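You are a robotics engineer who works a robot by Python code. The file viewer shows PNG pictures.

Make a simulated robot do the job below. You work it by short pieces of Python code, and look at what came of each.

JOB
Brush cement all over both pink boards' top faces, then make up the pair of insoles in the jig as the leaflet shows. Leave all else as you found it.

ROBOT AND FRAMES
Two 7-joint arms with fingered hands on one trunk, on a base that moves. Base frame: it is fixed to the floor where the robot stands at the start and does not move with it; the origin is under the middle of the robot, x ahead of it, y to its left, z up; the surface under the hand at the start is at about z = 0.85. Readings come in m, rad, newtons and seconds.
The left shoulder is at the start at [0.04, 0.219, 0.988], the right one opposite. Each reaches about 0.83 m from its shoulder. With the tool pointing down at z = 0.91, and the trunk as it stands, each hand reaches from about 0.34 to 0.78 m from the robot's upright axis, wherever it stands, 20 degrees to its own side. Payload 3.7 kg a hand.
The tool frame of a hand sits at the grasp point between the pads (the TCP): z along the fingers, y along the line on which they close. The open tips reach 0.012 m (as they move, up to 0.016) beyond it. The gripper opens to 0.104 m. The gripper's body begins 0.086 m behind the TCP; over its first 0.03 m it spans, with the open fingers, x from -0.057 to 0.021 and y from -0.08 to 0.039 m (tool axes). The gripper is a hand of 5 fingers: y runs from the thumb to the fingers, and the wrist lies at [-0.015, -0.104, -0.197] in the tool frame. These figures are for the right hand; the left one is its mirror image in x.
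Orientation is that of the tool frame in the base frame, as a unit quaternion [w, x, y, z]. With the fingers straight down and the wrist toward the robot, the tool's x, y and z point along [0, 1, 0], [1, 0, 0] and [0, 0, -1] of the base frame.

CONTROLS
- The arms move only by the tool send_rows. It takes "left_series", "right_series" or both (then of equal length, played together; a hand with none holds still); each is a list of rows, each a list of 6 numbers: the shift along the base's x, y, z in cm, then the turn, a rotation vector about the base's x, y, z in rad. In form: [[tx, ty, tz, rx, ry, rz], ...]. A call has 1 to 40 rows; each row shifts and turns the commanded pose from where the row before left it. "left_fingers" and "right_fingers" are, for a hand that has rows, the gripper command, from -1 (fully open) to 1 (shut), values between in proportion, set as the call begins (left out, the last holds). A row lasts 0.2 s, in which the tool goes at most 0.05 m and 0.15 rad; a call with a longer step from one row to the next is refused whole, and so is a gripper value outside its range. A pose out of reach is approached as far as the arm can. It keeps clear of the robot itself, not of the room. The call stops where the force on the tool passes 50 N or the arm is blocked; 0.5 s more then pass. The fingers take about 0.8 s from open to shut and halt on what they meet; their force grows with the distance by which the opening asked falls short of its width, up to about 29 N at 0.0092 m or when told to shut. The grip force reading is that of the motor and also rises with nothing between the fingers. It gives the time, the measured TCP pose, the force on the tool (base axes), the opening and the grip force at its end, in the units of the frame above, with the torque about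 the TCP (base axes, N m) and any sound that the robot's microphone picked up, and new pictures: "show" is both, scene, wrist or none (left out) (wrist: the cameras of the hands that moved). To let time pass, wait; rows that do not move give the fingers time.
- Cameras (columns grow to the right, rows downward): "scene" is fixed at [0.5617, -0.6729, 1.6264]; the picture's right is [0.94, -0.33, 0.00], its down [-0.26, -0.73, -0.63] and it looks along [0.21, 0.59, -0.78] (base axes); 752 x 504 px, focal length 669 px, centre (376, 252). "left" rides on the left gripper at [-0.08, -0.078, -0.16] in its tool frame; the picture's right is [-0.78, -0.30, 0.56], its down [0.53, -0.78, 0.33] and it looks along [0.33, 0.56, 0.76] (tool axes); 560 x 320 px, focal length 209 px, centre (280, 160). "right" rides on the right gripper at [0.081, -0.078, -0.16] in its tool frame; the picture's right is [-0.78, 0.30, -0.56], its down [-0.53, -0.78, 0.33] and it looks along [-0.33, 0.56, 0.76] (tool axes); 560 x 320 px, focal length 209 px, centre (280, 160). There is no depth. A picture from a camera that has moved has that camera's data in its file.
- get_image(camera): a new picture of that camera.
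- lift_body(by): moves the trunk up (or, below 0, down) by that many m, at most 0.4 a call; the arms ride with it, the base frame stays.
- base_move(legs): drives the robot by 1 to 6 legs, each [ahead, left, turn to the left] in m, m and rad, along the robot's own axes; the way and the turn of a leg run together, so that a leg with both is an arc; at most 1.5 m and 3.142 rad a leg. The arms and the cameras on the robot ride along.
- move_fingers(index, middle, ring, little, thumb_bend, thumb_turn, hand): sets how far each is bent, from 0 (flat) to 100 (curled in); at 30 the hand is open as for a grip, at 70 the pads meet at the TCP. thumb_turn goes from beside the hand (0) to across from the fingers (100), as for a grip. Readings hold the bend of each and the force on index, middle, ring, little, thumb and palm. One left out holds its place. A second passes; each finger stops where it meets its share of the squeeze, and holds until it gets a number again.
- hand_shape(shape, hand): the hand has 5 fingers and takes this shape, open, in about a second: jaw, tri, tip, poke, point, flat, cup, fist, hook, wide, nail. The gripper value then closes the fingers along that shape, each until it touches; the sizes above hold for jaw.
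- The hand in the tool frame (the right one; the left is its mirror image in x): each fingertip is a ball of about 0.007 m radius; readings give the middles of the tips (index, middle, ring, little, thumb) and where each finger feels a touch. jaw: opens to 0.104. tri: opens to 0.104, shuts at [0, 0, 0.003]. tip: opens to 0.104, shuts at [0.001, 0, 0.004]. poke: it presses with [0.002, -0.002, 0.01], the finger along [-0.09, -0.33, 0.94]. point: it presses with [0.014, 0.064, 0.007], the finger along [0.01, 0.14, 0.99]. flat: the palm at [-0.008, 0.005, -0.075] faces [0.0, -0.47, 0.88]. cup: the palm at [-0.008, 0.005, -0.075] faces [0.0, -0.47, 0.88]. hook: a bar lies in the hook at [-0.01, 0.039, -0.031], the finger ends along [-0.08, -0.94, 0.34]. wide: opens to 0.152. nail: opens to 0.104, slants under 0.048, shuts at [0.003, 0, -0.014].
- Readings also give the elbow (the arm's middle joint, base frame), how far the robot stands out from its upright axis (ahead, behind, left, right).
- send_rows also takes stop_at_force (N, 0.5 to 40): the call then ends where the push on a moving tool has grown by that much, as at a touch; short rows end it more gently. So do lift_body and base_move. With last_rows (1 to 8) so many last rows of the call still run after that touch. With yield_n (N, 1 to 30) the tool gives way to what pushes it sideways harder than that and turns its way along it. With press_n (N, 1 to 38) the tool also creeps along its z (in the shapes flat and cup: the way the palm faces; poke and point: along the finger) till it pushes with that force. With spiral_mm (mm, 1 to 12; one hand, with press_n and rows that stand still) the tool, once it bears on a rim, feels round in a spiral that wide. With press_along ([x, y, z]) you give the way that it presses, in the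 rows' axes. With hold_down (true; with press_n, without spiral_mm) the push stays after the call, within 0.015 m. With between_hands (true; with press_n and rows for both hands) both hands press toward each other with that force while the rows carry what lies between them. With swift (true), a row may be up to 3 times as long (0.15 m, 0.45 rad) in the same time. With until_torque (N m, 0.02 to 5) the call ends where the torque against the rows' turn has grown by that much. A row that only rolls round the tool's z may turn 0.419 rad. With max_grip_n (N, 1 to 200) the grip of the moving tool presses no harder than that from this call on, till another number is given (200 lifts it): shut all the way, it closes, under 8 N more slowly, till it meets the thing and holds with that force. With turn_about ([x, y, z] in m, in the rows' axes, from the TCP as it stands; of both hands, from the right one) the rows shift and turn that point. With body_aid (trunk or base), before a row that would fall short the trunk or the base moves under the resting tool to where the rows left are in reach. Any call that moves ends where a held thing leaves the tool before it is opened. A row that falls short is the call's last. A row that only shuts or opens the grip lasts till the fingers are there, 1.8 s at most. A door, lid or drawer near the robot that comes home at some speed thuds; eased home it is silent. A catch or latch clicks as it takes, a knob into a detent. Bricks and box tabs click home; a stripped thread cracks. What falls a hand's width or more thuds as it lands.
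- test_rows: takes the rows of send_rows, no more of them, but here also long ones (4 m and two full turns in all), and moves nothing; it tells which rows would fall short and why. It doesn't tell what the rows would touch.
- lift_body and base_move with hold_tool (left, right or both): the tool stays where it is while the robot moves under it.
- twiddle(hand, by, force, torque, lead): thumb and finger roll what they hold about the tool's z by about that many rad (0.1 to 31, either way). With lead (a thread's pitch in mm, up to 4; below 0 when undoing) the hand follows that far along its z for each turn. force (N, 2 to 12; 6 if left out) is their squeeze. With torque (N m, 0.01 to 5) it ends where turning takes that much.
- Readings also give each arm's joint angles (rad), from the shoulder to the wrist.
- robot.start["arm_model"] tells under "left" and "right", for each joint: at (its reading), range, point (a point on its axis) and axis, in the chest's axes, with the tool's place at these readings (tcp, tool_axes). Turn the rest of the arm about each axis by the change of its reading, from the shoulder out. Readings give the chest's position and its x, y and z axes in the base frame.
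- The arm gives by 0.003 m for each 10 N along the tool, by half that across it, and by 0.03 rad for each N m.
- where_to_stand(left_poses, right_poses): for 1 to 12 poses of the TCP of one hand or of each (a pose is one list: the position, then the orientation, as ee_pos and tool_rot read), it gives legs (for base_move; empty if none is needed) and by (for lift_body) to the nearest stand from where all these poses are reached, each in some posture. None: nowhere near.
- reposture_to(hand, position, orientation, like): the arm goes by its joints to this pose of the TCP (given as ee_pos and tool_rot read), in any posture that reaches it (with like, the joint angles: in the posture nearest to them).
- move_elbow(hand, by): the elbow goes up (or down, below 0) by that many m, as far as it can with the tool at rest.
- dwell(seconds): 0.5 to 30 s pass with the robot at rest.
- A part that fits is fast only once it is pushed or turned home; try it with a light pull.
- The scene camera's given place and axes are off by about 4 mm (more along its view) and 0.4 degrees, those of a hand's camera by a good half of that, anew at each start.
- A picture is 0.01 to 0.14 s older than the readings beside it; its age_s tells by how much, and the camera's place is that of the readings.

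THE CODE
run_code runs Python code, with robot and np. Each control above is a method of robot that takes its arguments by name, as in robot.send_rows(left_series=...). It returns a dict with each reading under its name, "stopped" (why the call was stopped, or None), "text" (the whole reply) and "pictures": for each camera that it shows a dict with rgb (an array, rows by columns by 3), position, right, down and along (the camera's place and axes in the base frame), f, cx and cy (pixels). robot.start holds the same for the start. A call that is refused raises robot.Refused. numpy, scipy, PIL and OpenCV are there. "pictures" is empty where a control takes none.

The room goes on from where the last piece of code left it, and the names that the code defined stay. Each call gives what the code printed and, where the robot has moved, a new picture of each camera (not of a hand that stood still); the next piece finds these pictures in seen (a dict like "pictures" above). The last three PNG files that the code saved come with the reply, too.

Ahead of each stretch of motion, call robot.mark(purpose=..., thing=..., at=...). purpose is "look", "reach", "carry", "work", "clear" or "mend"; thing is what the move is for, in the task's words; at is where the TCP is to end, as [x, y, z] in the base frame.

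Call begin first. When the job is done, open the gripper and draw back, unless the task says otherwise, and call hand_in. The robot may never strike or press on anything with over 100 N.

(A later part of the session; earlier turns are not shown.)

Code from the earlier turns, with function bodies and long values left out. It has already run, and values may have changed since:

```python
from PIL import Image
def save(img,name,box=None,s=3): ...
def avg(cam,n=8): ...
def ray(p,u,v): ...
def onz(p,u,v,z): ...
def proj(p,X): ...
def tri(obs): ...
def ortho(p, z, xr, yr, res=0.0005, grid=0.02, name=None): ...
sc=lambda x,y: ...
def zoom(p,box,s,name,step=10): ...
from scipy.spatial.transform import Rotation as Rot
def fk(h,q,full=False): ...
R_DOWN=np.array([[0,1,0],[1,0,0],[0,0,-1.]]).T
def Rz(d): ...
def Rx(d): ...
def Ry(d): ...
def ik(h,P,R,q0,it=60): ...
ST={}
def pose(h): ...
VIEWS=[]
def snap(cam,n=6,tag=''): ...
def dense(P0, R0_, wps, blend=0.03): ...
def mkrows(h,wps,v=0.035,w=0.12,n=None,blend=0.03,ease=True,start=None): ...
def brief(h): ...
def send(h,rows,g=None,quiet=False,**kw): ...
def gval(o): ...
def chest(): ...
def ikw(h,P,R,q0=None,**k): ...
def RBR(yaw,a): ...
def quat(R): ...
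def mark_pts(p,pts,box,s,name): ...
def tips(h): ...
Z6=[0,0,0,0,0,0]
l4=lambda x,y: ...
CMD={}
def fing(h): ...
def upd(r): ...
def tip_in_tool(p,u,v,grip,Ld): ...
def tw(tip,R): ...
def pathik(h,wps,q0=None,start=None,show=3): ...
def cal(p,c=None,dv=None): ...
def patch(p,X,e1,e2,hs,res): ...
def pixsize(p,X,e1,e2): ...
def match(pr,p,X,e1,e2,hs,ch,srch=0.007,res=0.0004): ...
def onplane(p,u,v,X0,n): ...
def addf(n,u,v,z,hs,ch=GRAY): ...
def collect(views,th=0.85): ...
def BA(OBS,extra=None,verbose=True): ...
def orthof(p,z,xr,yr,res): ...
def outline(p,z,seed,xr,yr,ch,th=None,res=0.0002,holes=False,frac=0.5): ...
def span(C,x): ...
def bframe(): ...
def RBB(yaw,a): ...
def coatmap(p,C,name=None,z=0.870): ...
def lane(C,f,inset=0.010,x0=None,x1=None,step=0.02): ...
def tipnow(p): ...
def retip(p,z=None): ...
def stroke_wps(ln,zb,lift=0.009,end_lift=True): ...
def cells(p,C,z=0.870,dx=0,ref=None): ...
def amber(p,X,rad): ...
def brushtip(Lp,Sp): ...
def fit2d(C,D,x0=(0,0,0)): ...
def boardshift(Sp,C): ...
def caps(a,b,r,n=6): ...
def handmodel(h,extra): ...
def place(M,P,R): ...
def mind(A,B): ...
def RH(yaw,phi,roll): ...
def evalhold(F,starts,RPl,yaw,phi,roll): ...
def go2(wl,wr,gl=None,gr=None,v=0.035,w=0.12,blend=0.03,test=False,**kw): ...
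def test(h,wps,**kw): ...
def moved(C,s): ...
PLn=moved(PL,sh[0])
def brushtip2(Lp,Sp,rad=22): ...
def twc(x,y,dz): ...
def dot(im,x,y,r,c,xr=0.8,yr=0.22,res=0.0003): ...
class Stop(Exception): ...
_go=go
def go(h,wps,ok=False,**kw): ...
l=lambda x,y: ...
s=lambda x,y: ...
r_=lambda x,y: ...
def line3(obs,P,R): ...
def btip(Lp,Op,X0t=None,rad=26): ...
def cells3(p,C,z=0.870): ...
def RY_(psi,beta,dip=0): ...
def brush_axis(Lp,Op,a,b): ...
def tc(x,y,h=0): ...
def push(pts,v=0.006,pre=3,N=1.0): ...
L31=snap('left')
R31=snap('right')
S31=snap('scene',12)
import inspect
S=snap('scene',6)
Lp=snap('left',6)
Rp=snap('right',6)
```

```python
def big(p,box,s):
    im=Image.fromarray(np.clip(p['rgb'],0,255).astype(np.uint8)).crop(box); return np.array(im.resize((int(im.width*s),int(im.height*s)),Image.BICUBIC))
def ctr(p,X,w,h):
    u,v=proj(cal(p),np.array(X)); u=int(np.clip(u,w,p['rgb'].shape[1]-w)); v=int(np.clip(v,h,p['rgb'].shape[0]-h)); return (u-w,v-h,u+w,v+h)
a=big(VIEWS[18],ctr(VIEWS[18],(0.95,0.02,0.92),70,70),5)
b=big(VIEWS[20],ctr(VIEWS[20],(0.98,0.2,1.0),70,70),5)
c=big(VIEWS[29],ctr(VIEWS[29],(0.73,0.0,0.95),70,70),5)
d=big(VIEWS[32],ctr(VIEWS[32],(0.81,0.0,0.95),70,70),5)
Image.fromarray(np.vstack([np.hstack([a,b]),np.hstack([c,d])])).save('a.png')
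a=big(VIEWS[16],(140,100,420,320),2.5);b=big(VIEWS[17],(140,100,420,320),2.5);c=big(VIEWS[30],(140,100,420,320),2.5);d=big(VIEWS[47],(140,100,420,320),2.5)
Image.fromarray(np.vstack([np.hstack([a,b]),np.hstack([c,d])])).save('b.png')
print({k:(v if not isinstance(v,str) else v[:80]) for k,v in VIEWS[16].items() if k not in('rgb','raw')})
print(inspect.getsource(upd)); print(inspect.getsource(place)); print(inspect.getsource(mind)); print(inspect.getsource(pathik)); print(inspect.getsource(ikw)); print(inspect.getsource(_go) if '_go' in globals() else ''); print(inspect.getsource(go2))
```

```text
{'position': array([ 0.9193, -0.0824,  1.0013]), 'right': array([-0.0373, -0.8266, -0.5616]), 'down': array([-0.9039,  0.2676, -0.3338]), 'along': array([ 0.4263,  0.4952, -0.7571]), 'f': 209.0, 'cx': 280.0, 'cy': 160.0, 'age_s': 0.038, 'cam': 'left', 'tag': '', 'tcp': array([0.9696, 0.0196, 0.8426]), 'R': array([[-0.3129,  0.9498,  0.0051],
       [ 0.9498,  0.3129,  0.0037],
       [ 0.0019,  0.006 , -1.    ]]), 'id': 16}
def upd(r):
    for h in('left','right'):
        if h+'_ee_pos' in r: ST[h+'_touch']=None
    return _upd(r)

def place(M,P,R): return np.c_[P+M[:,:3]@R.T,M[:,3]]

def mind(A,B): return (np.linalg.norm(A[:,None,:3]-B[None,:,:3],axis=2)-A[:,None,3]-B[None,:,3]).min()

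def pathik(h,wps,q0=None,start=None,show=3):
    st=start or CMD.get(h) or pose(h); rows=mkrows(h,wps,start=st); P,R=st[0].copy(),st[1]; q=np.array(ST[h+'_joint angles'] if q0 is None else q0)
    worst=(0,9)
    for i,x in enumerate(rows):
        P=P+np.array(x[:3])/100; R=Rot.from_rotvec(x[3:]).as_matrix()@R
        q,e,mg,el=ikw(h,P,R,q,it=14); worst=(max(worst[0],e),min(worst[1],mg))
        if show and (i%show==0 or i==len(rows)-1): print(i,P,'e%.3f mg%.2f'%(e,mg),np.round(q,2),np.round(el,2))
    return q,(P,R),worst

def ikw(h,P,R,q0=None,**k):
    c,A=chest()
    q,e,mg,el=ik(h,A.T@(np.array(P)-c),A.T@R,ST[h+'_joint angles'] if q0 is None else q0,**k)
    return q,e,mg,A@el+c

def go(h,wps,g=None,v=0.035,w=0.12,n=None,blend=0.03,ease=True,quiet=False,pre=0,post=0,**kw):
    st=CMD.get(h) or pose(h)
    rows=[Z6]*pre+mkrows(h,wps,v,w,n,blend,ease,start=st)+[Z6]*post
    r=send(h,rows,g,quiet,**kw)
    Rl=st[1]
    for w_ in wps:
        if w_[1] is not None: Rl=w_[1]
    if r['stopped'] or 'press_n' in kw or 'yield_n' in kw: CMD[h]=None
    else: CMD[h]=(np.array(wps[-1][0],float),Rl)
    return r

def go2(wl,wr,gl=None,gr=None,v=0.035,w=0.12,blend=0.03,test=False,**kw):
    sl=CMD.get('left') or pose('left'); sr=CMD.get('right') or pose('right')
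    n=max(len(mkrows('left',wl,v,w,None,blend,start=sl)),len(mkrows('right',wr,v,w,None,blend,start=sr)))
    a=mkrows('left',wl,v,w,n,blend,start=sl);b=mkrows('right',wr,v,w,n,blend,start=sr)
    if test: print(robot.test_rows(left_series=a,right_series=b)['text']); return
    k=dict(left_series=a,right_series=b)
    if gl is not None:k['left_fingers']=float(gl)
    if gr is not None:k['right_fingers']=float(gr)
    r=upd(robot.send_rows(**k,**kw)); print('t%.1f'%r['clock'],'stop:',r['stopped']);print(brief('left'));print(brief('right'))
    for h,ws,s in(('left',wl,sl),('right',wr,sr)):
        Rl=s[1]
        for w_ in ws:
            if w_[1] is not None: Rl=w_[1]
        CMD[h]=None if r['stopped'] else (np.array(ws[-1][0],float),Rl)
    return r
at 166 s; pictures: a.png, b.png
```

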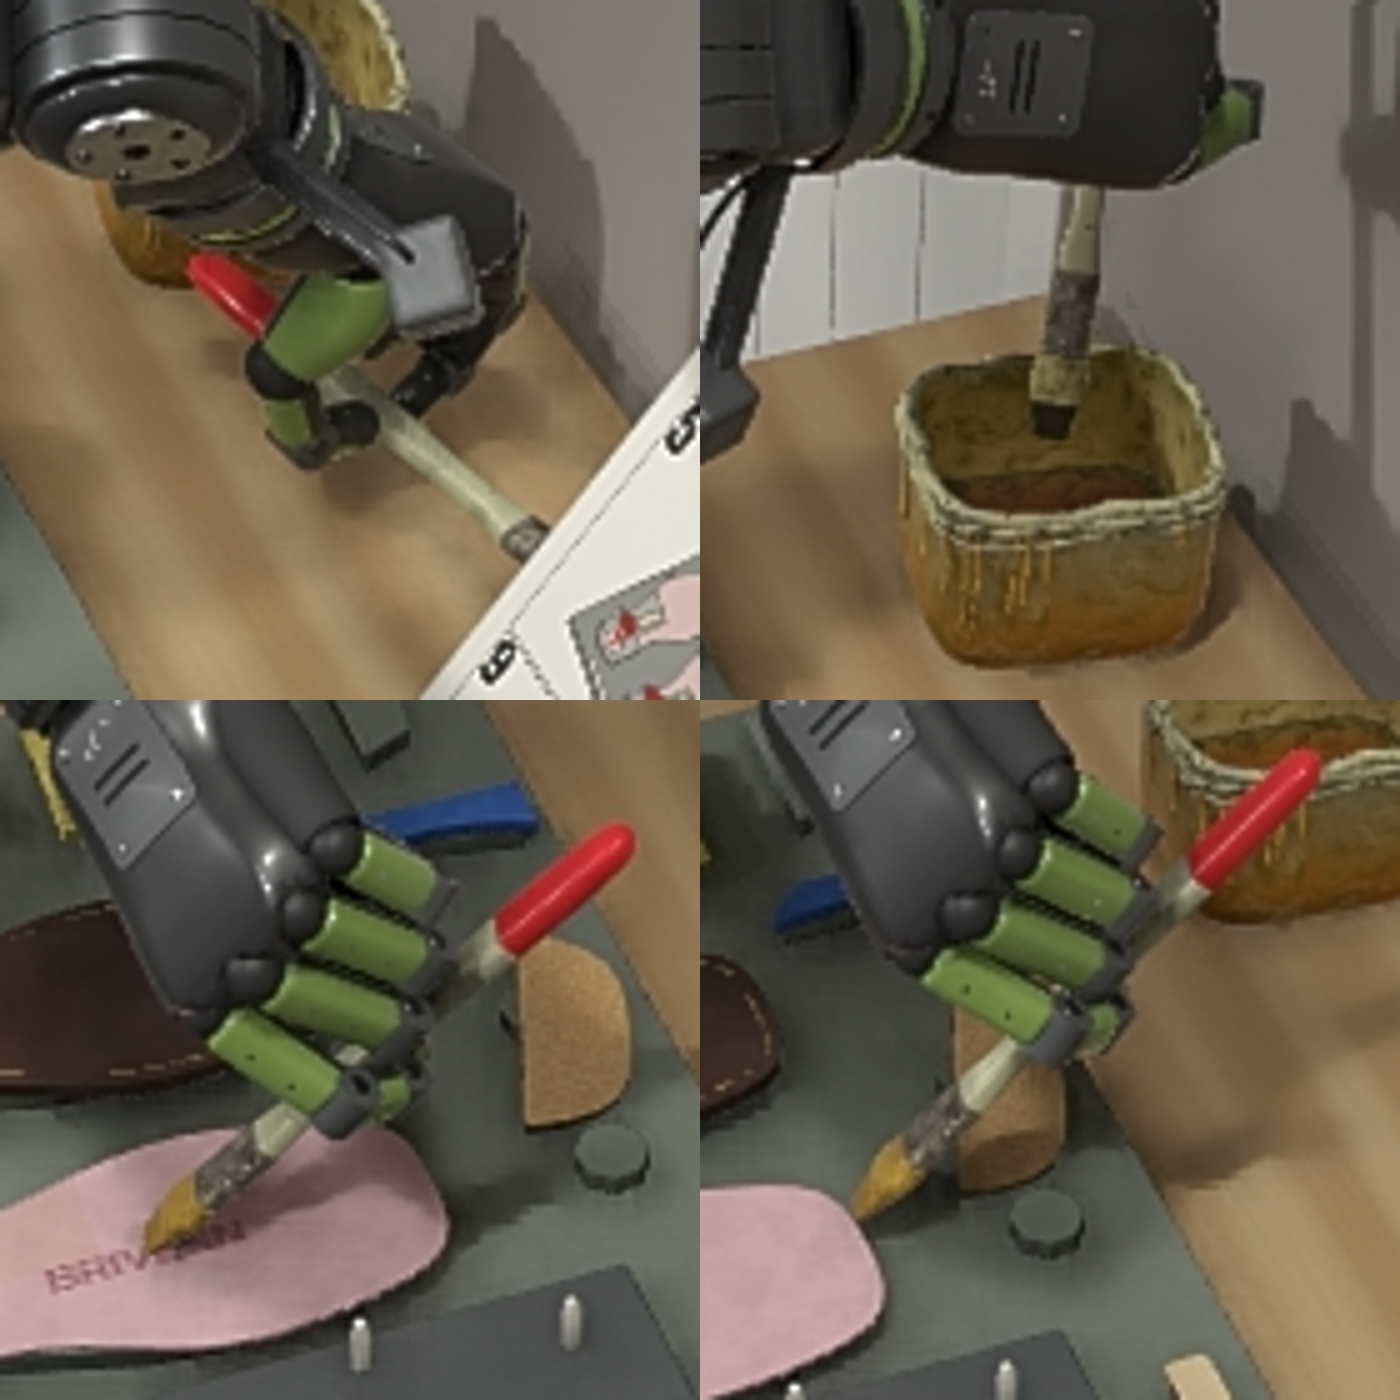

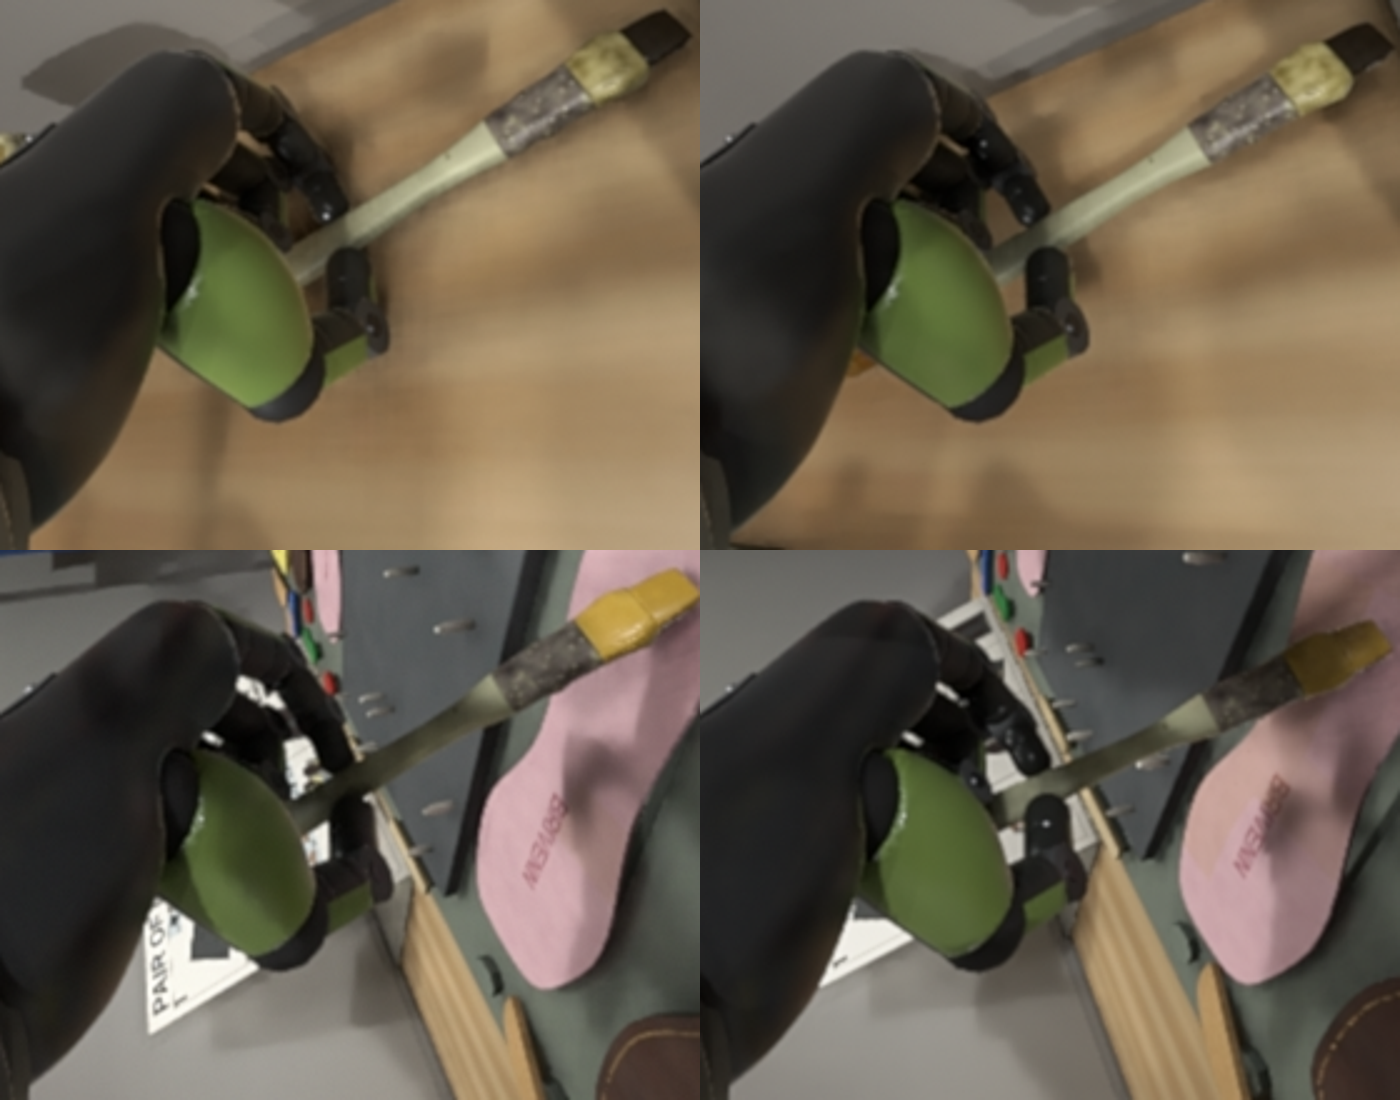

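```python
robot.mark(purpose='mend',thing='left cork toe',at=[0.88,0.05,0.845])
r=upd(robot.hand_shape(shape='nail',hand='left')); print(r['stopped'],brief('left')); print(ST['left_fingertips'])
CMD['left']=None
RC=Rz(2)@Ry(8)@R_DOWN
wps=[((0.85,0.05,0.96),Rz(-40)@Rx(25)@R_DOWN),((0.881,0.05,0.895),RC)]
print(np.round(Rot.from_matrix(pose('left')[1]@R_DOWN.T).as_euler('ZYX',degrees=True),1))
q,_,w=pathik('left',wps); print(w)
test('left',wps)
```

```text
None left P[0.8026 0.0441 0.958 ] F[-0.1  0.2  0. ] open 0.0947 grip 0.0 ff[0.0, 0.0, 0.0, 0.0, 0.1, 0.0] q[ 1.32  1.1  -1.29  1.88  1.54 -0.51 -1.38]
[[-0.0015, 0.0545, 0.0037], [0.0088, -0.0044, -0.0429], [0.0241, -0.0083, -0.0526], [0.0364, -0.0084, -0.0578], [0.0009, -0.0527, 0.0033]]
[-96.3   3.6  62.8]
0 [0.8054 0.0444 0.9581] e0.000 mg0.64 [ 1.34  1.07 -1.3   1.88  1.43 -0.52 -1.22] [0.43 0.34 1.05]
3 [0.8193 0.0462 0.9587] e0.000 mg0.66 [ 1.38  0.97 -1.28  1.85  1.11 -0.73 -0.63] [0.45 0.33 1.05]
6 [0.8331 0.0479 0.9591] e0.000 mg0.76 [ 1.43  0.84 -1.26  1.75  1.03 -0.98 -0.28] [0.48 0.3  1.05]
9 [0.8449 0.0492 0.956 ] e0.000 mg0.82 [ 1.49  0.71 -1.26  1.58  1.03 -1.19 -0.03] [0.51 0.27 1.06]
12 [0.8598 0.05   0.9395] e0.000 mg0.73 [ 1.49  0.61 -1.27  1.41  1.03 -1.27  0.22] [0.53 0.24 1.06]
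15 [0.872  0.05   0.9138] e0.000 mg0.69 [ 1.48  0.53 -1.27  1.23  1.05 -1.32  0.46] [0.54 0.22 1.06]
18 [0.881 0.05  0.895] e0.000 mg0.67 [ 1.48  0.47 -1.28  1.08  1.08 -1.33  0.62] [0.55 0.2  1.06]
(np.float64(3.6019193650560867e-16), np.float64(0.6349670026425973))
every row is in reach
at 168 s; pictures: scene, left
```

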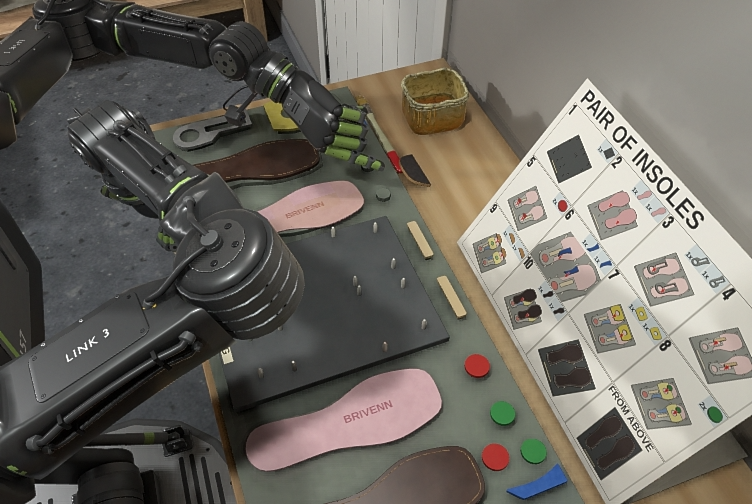

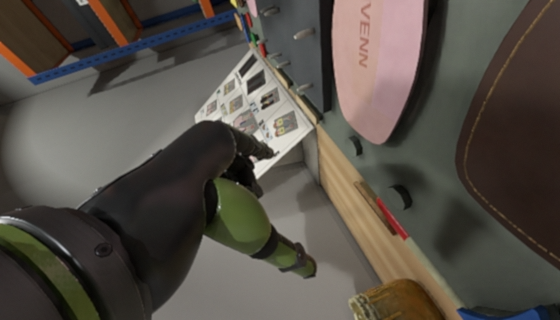

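```python
r=go('left',wps,g=gval(0.041),max_grip_n=5)
print(ST['left_fingertips']); print(tips('left'))
La=snap('left',6); Sa=snap('scene',6)
a=ortho(cal(La),0.858,(0.79,0.95),(-0.03,0.15),0.0002,0.01,'o.png')
zoom(La,(230,110,420,280),6,'z.png')
```

```text
t172.4 stop: None left P[0.8788 0.0512 0.8941] F[-0.1  0.2  0.5] open 0.0424 grip 0.0 ff[0.0, 0.0, 0.0, 0.0, 0.0, 0.0] q[ 1.44  0.48 -1.2   1.1   1.03 -1.38  0.61]
[[-0.0011, 0.0281, -0.0134], [0.0093, -0.0044, -0.0466], [0.0249, -0.0079, -0.0546], [0.0358, -0.0081, -0.062], [-0.0007, -0.0288, -0.0151]]
[[0.9085 0.051  0.9034]
 [0.8806 0.0603 0.9409]
 [0.8778 0.0757 0.9494]
 [0.8782 0.0866 0.9569]
 [0.8524 0.0495 0.9131]]
at 172 s; pictures: scene, left, o.png, z.png
```

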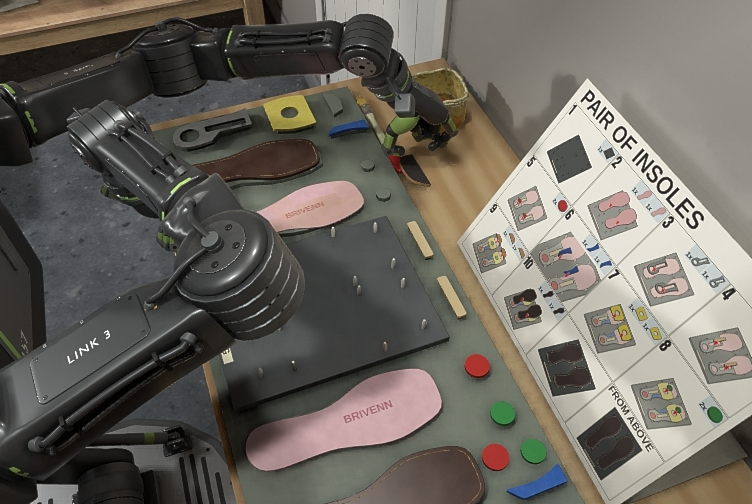

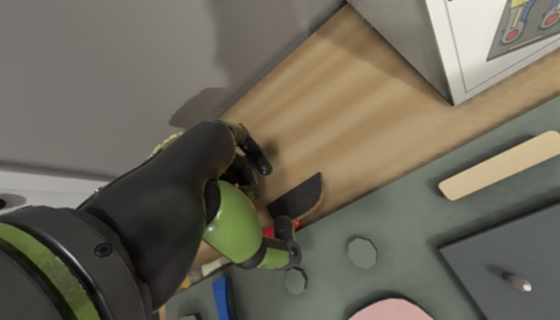

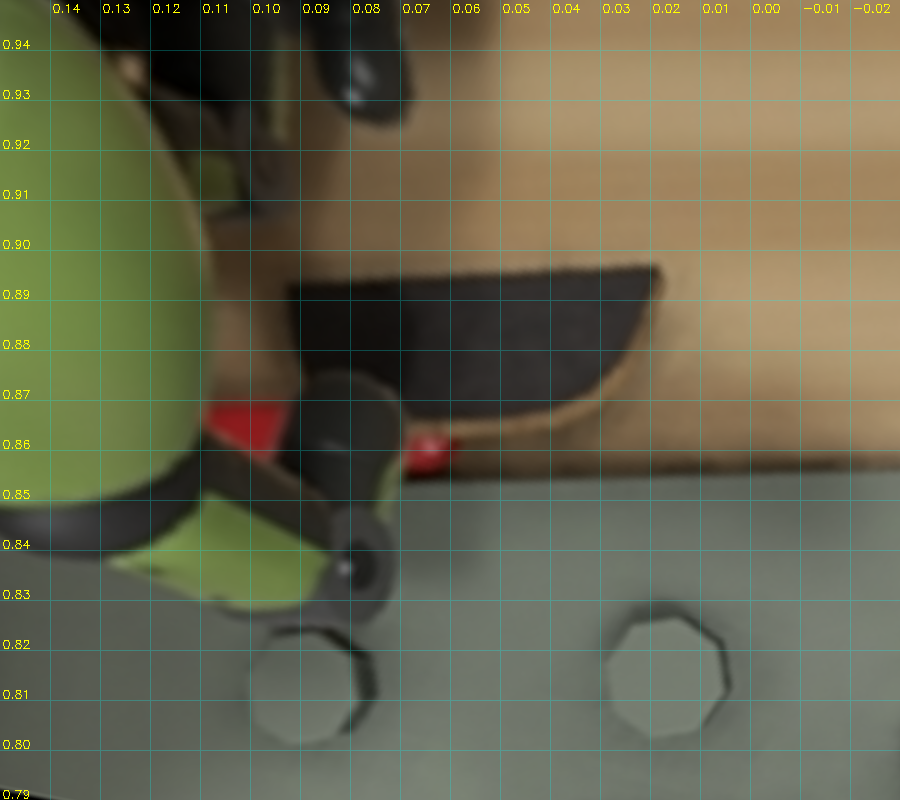

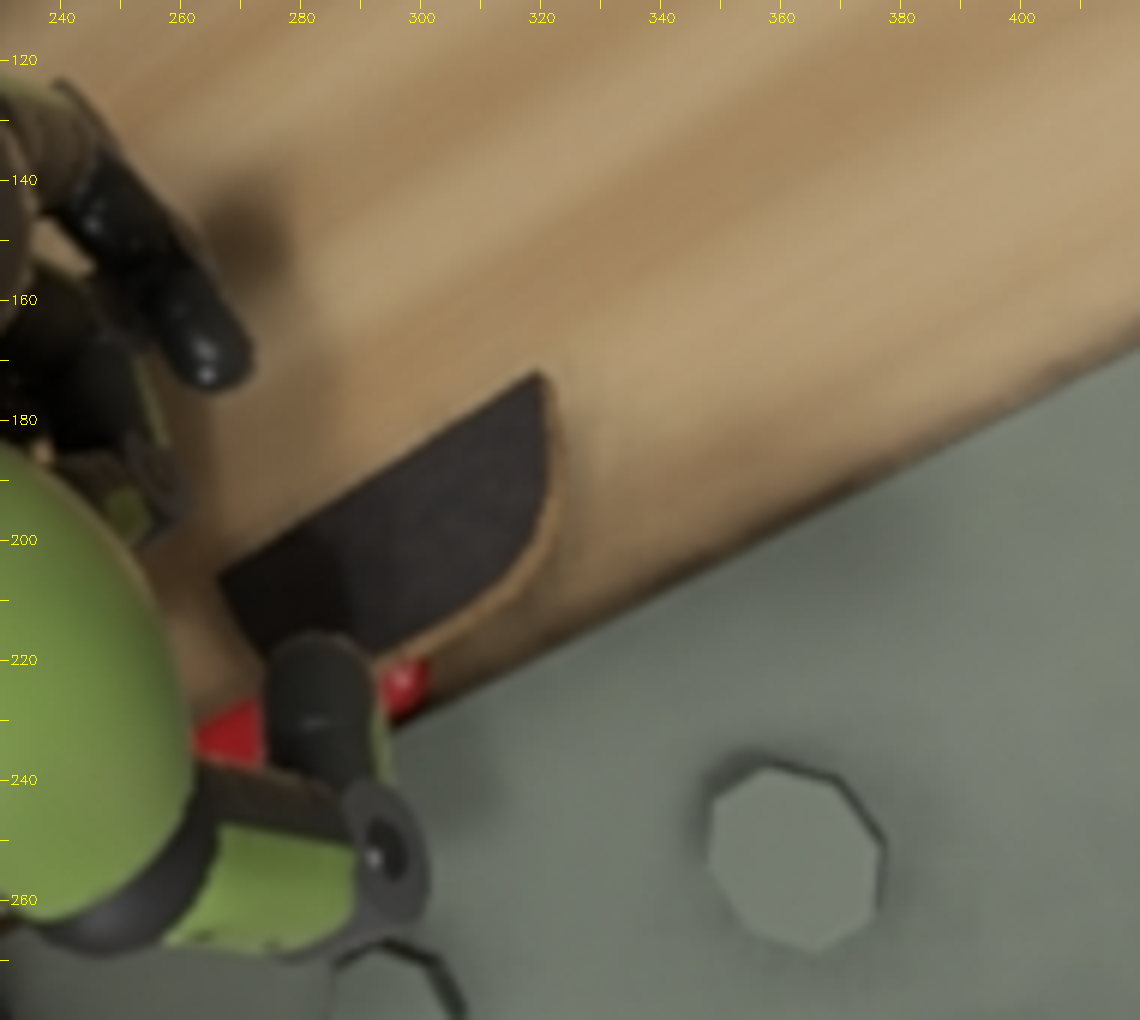

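```python
RC=Rz(2)@Ry(6)@R_DOWN
r=go('left',[((0.8805,0.049,0.8525),RC)],v=0.015)
print(tips('left')[[0,4]])
r=send('left',[Z6]*5,press_n=3); CMD['left']=None; print(tips('left')[[0,4]],ST['left_touch'])
r=send('left',[Z6]*4,g=1,max_grip_n=5,press_n=3); print(tips('left')[[0,4]],ST['left_touch'])
Lb=snap('left',4); zoom(Lb,(230,110,420,280),6,'z.png')
```

```text
t173.8 stop: None left P[0.8801 0.0517 0.8508] F[1.  1.  0.3] open 0.0424 grip 0.1 ff[0.0, 0.0, 0.0, 0.0, 0.0, 0.0] q[ 1.37  0.5  -1.23  1.15  0.99 -1.28  0.65]
[[0.9095 0.0516 0.861 ]
 [0.8532 0.0501 0.869 ]]
t175.0 stop: None left P[0.879  0.0518 0.8487] F[0.4 0.  3.5] open 0.0423 grip 0.0 ff[0.0, 0.1, 0.1, 0.0, 3.1, 0.0] q[ 1.36  0.5  -1.23  1.15  0.99 -1.27  0.65]
[[0.9084 0.0517 0.8589]
 [0.8521 0.0503 0.8671]] [None, None, None, None, [0.002, -0.0285, -0.0071]]
t177.1 stop: None left P[0.879  0.051  0.8475] F[0.2 0.2 3.7] open 0.0295 grip 5.6 ff[5.9, 0.1, 0.1, 0.0, 8.1, 0.0] q[ 1.36  0.5  -1.23  1.15  0.99 -1.27  0.66]
[[0.9023 0.0496 0.8595]
 [0.8572 0.0482 0.8649]] [[0.0, 0.0176, -0.0081], None, None, None, [-0.0027, -0.0196, -0.0127]]
at 177 s; pictures: scene, left, z.png
```

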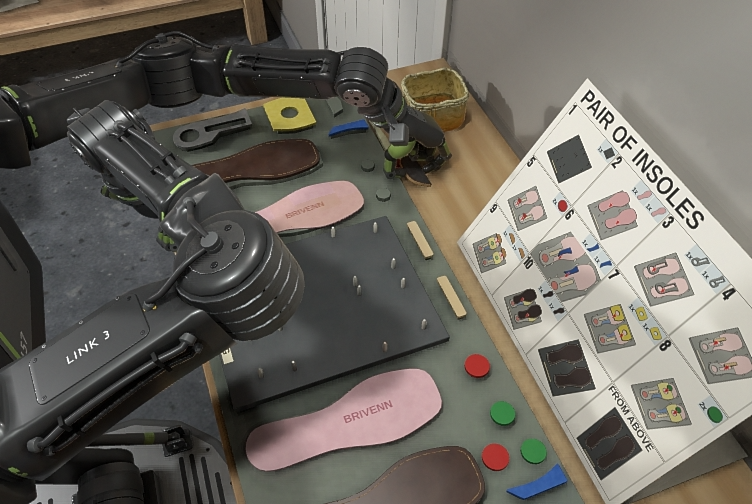

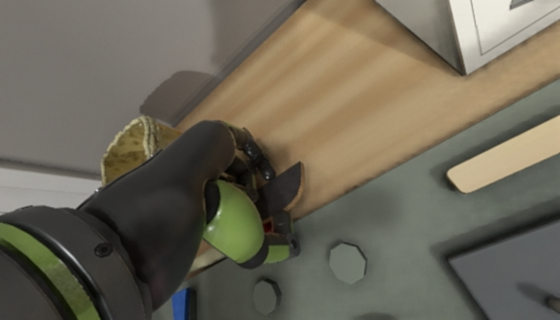

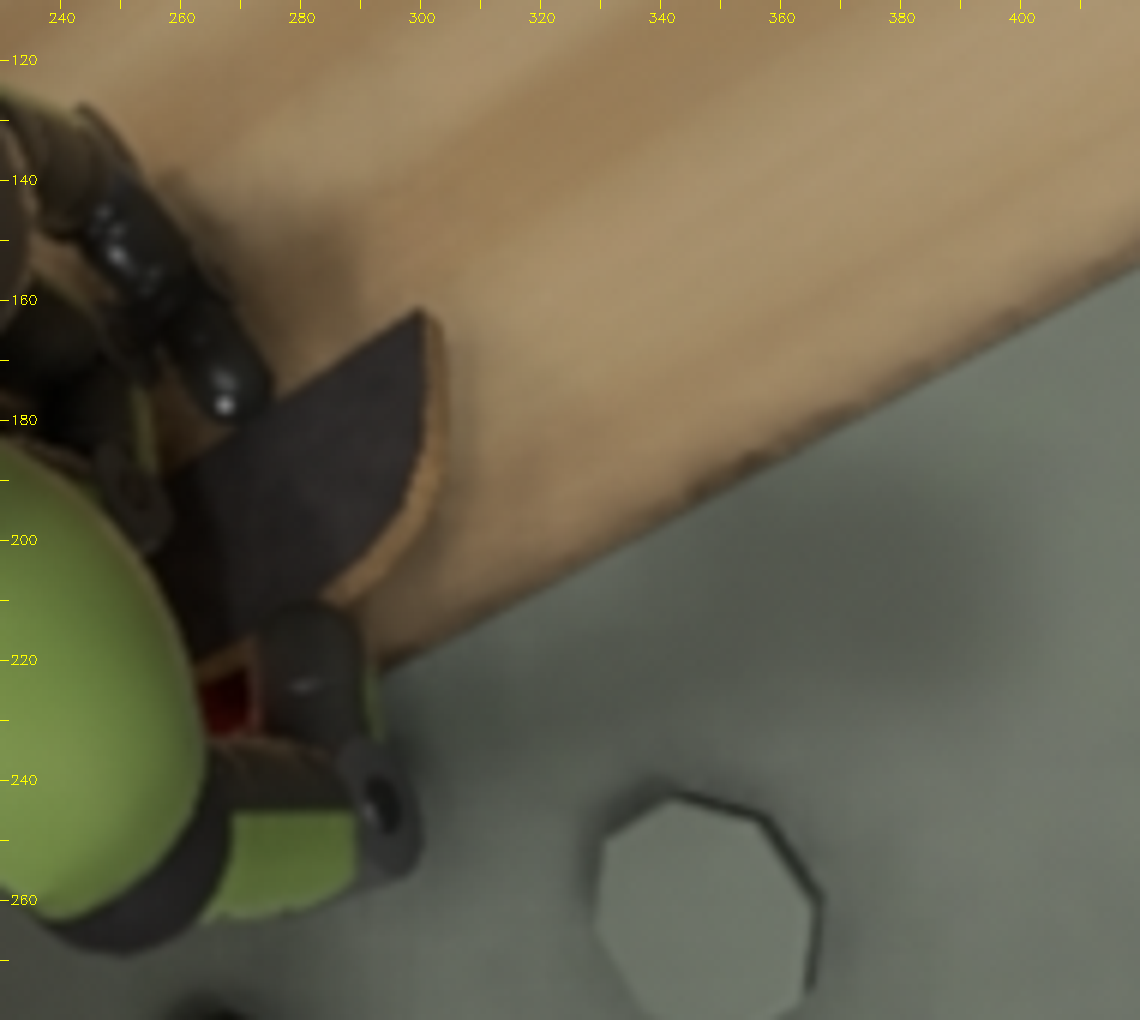

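```python
r=send('left',[[0,0,0.4,0,0,0]]+[[0,0,0.8,0,0,0]]*4); CMD['left']=None
print(tips('left')[[0,4]],ST['left_touch'])
Lb=snap('left',4); zoom(Lb,(230,110,420,280),6,'z.png')
ortho(cal(Sa),0.8645,(0.70,0.90),(0.14,0.33),0.00025,0.01,'o.png')
```

```text
t178.6 stop: None left P[0.8798 0.0522 0.8824] F[-0.7  0.7 -0.2] open 0.0295 grip 4.9 ff[5.5, 0.0, 0.0, 0.0, 5.4, 0.1] q[ 1.41  0.5  -1.21  1.16  1.01 -1.34  0.64]
[[0.9031 0.0508 0.8944]
 [0.858  0.0494 0.8998]] [[0.0022, 0.0168, -0.0079], None, None, None, [-0.0016, -0.0173, -0.0139]]
at 179 s; pictures: scene, left, z.png, o.png
```

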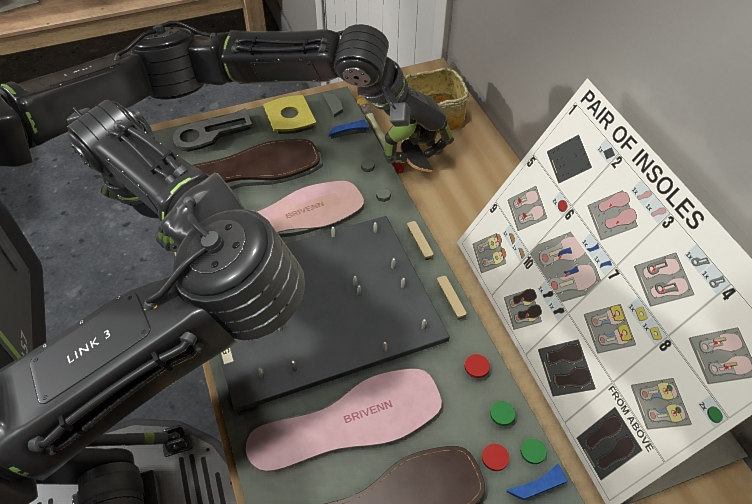

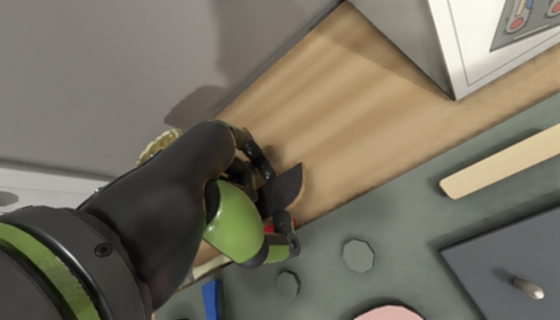

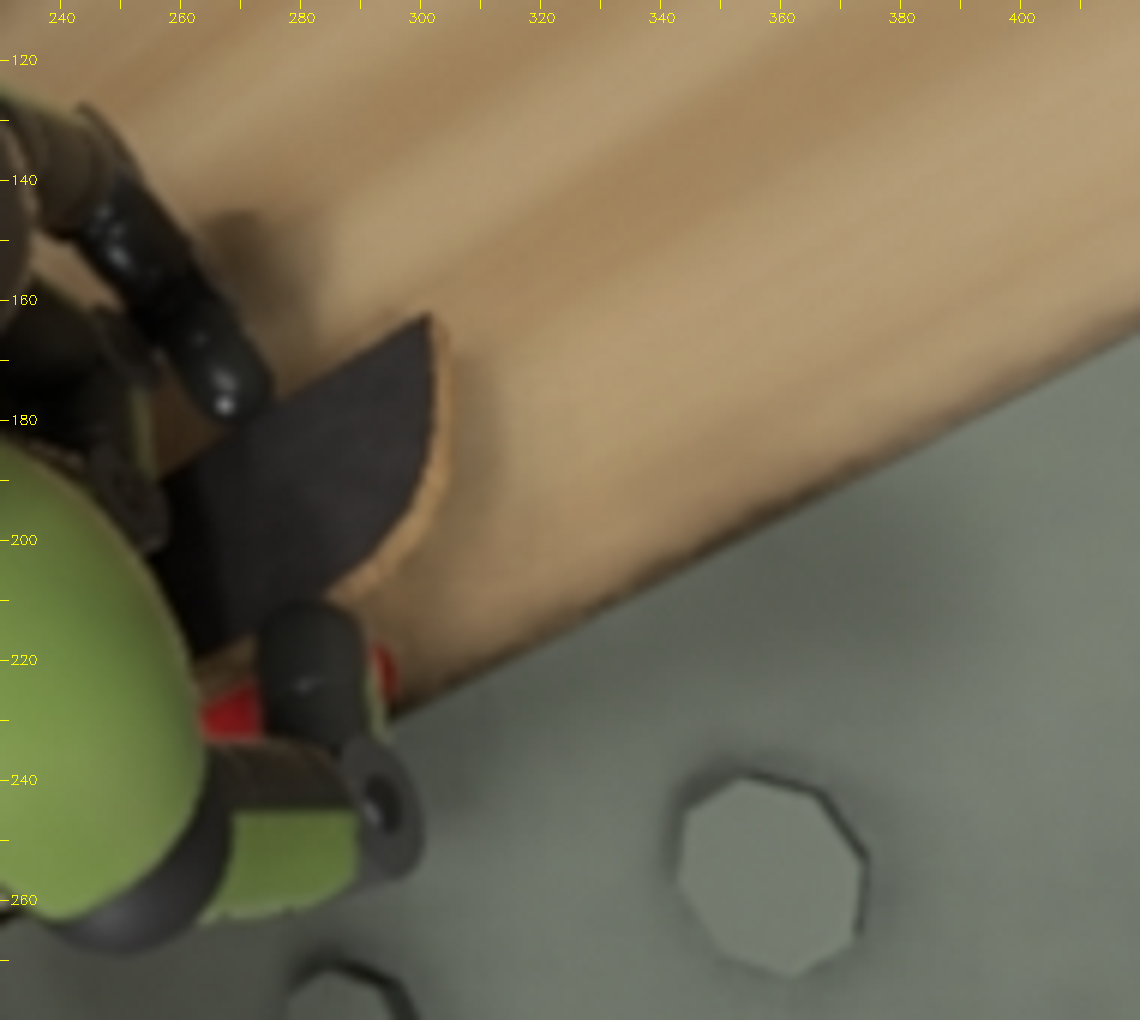

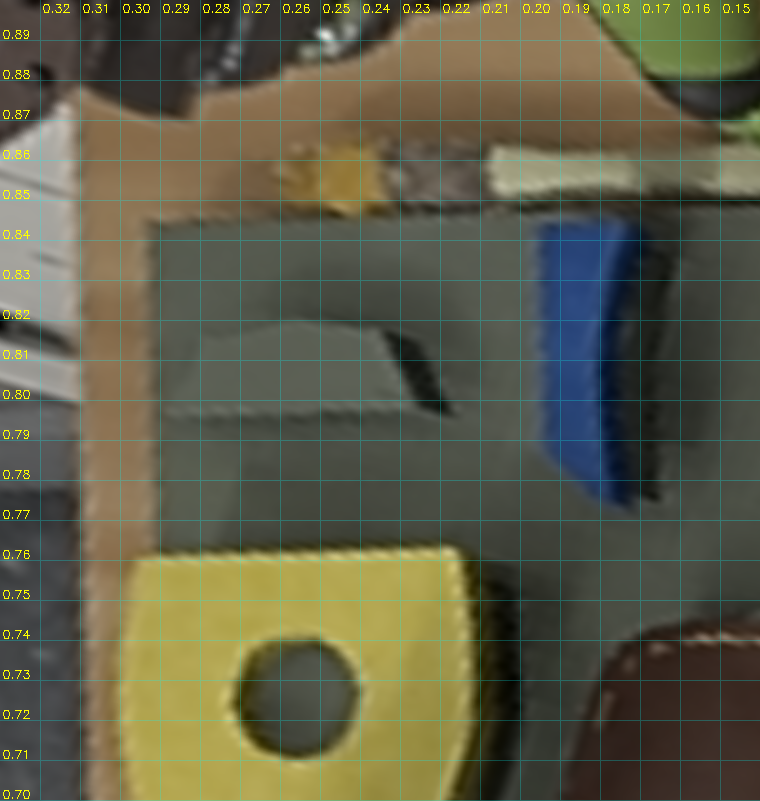

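```python
robot.mark(purpose='mend',thing='left cork toe',at=[0.811,0.254,0.861])
wps=[((0.845,0.075,0.902),RC),((0.815,0.17,0.902),RC),((0.811,0.254,0.893),RC),((0.811,0.254,0.872),RC)]
test('left',wps)
r=go('left',wps,v=0.03,blend=0.015)
print(ST['left_touch'])
Lb=snap('left',4); ortho(cal(Lb),0.868,(0.72,0.88),(0.17,0.33),0.0002,0.01,'o.png')
```

```text
every row is in reach
t181.0 stop: None left P[0.8105 0.2536 0.8708] F[-0.9 -0.4  0.2] open 0.0295 grip 4.8 ff[5.4, 0.1, 0.0, 0.1, 5.0, 0.0] q[ 1.27  1.   -1.09  1.35  1.18 -1.24  0.34]
[[0.0018, 0.0173, -0.0082], None, None, None, [-0.0024, -0.0178, -0.0141]]
at 181 s; pictures: scene, left, o.png
```

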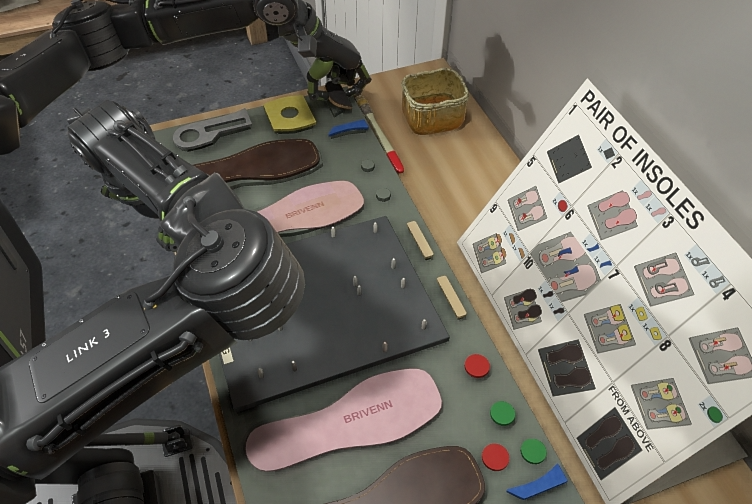

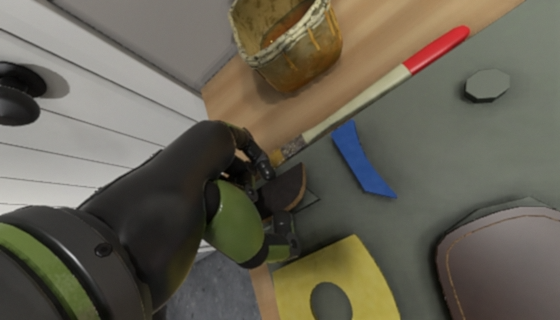

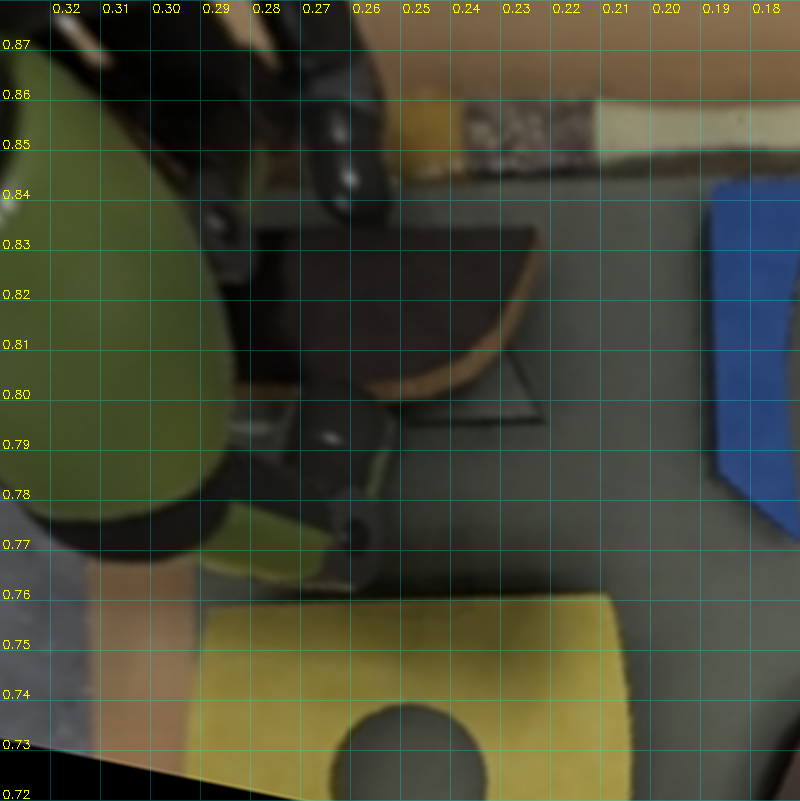

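```python
r=go('left',[((0.8065,0.257,0.8612),RC)],v=0.004); print(ST['left_touch'],ST['left_finger forces'])
robot.mark(purpose='clear',thing='left cork toe',at=[0.82,0.22,0.905])
r=send('left',[Z6]*3,g=gval(0.039)); print(ST['left_touch'])
r=go('left',[((0.8065,0.257,0.885),RC),((0.825,0.20,0.905),Rz(2)@Ry(12)@R_DOWN)],v=0.02,blend=0.01)
Lb=snap('left',6); Sb=snap('scene',6)
a=ortho(cal(Lb),0.8565,(0.76,0.94),(0.03,0.31),0.00025,0.01,'o.png'); b=ortho(cal(Sb),0.8565,(0.76,0.94),(0.03,0.31),0.00025,0.01,'o2.png')
```

```text
t182.5 stop: None left P[0.8079 0.2556 0.8634] F[ 0.9 -1.2  3.7] open 0.0291 grip 4.7 ff[7.6, 0.0, 0.0, 0.0, 6.1, 0.1] q[ 1.25  1.01 -1.09  1.37  1.18 -1.22  0.35]
[[-0.0008, 0.0182, -0.0076], None, None, None, [-0.0025, -0.0167, -0.0147]] [7.6, 0.0, 0.0, 0.0, 6.1, 0.1]
t185.0 stop: None left P[0.8082 0.2558 0.8636] F[ 0.2 -0.3  0.4] open 0.0383 grip 0.1 ff[0.0, 0.0, 0.0, 0.0, 0.1, 0.0] q[ 1.25  1.01 -1.09  1.37  1.18 -1.22  0.35]
None
t186.6 stop: None left P[0.8249 0.1993 0.906 ] F[-0.2  0.  -0.5] open 0.0383 grip 0.1 ff[0.0, 0.1, 0.0, 0.0, 0.0, 0.0] q[ 1.39  0.82 -1.1   1.25  1.17 -1.44  0.39]
at 187 s; pictures: scene, left, o.png, o2.png
```

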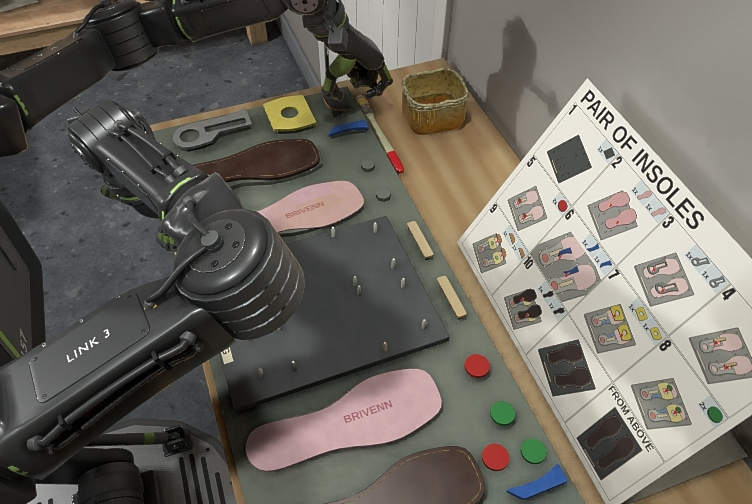

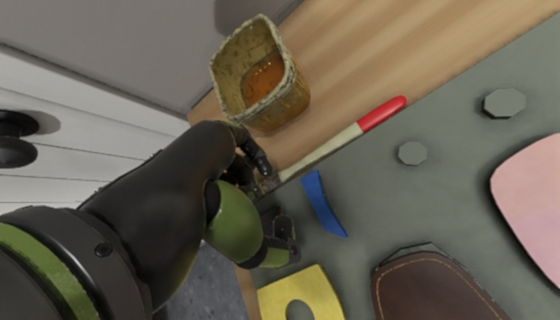

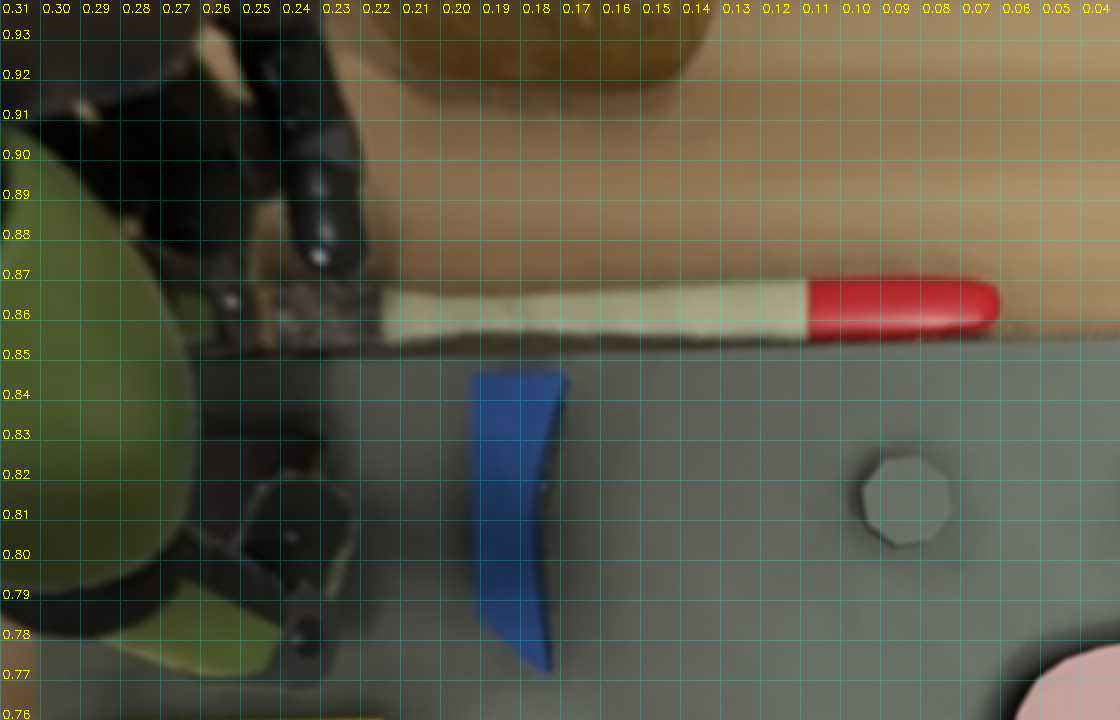

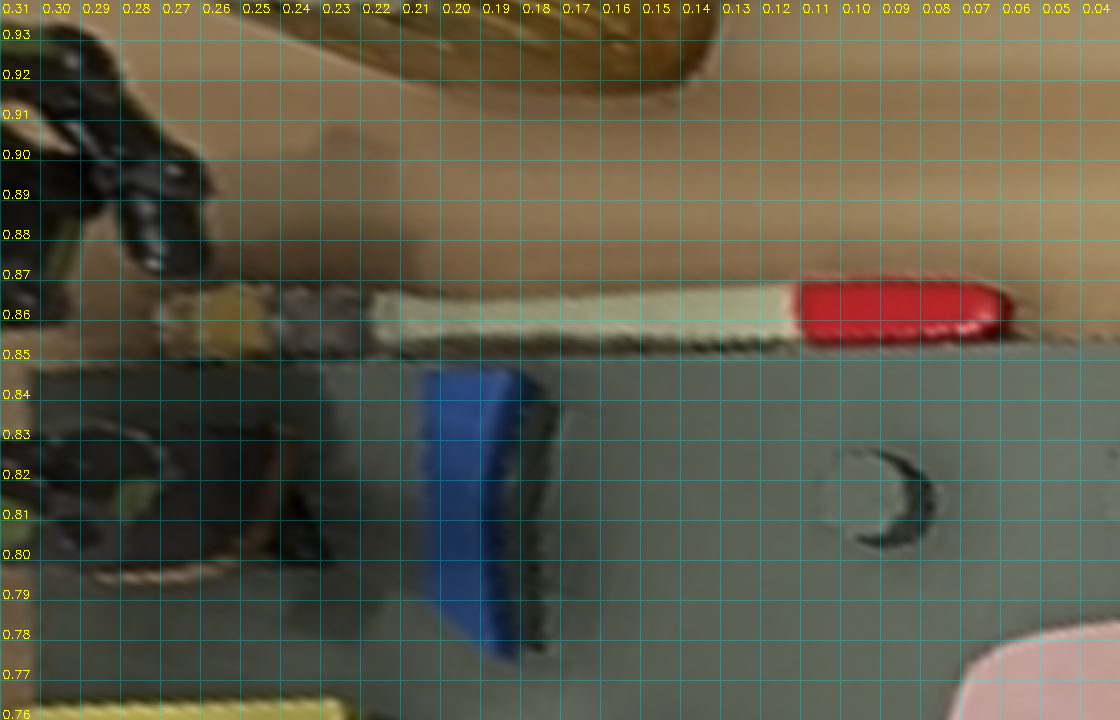

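```python
robot.mark(purpose='mend',thing='brush',at=[0.876,0.045,0.856])
RD=Rz(2)@Ry(16)@R_DOWN; it=np.array([-0.001,0.0215,-0.014])
def at(p,R,o): return (np.array(p,float)-R@np.array(o),R)
r=go('left',[at((0.862,0.142,0.895),RD,it),at((0.862,0.138,0.869),RD,it)],g=gval(0.028),v=0.02,blend=0.015)
print(tips('left')[[0,4]],ST['left_fingertips'])
r=send('left',[Z6]*6,press_n=2,press_along=[0,0,-1]); CMD['left']=None; print(tips('left')[[0,4]],ST['left_touch'])
Lb=snap('left',4); zoom(Lb,(230,110,420,280),6,'z.png')
```

```text
t188.3 stop: None left P[0.8384 0.1375 0.8598] F[-0.9 -0.6  1. ] open 0.0295 grip 0.1 ff[0.1, 0.0, 0.0, 0.0, 0.1, 0.0] q[ 1.36  0.66 -1.16  1.16  1.13 -1.42  0.47]
[[0.8634 0.1362 0.867 ]
 [0.8207 0.1343 0.88  ]] [[-0.0021, 0.022, -0.0137], [0.0091, -0.0047, -0.0469], [0.0247, -0.0078, -0.0543], [0.0354, -0.0085, -0.0622], [-0.0026, -0.0226, -0.0146]]
t189.8 stop: None left P[0.8396 0.1383 0.8589] F[0.5 0.1 3.2] open 0.0287 grip 0.1 ff[3.1, 0.0, 0.0, 0.0, 0.1, 0.1] q[ 1.35  0.66 -1.16  1.16  1.13 -1.42  0.47]
[[0.8633 0.1372 0.8672]
 [0.8218 0.1351 0.879 ]] [[-0.0051, 0.024, -0.0074], None, None, None, None]
at 190 s; pictures: scene, left, z.png
```

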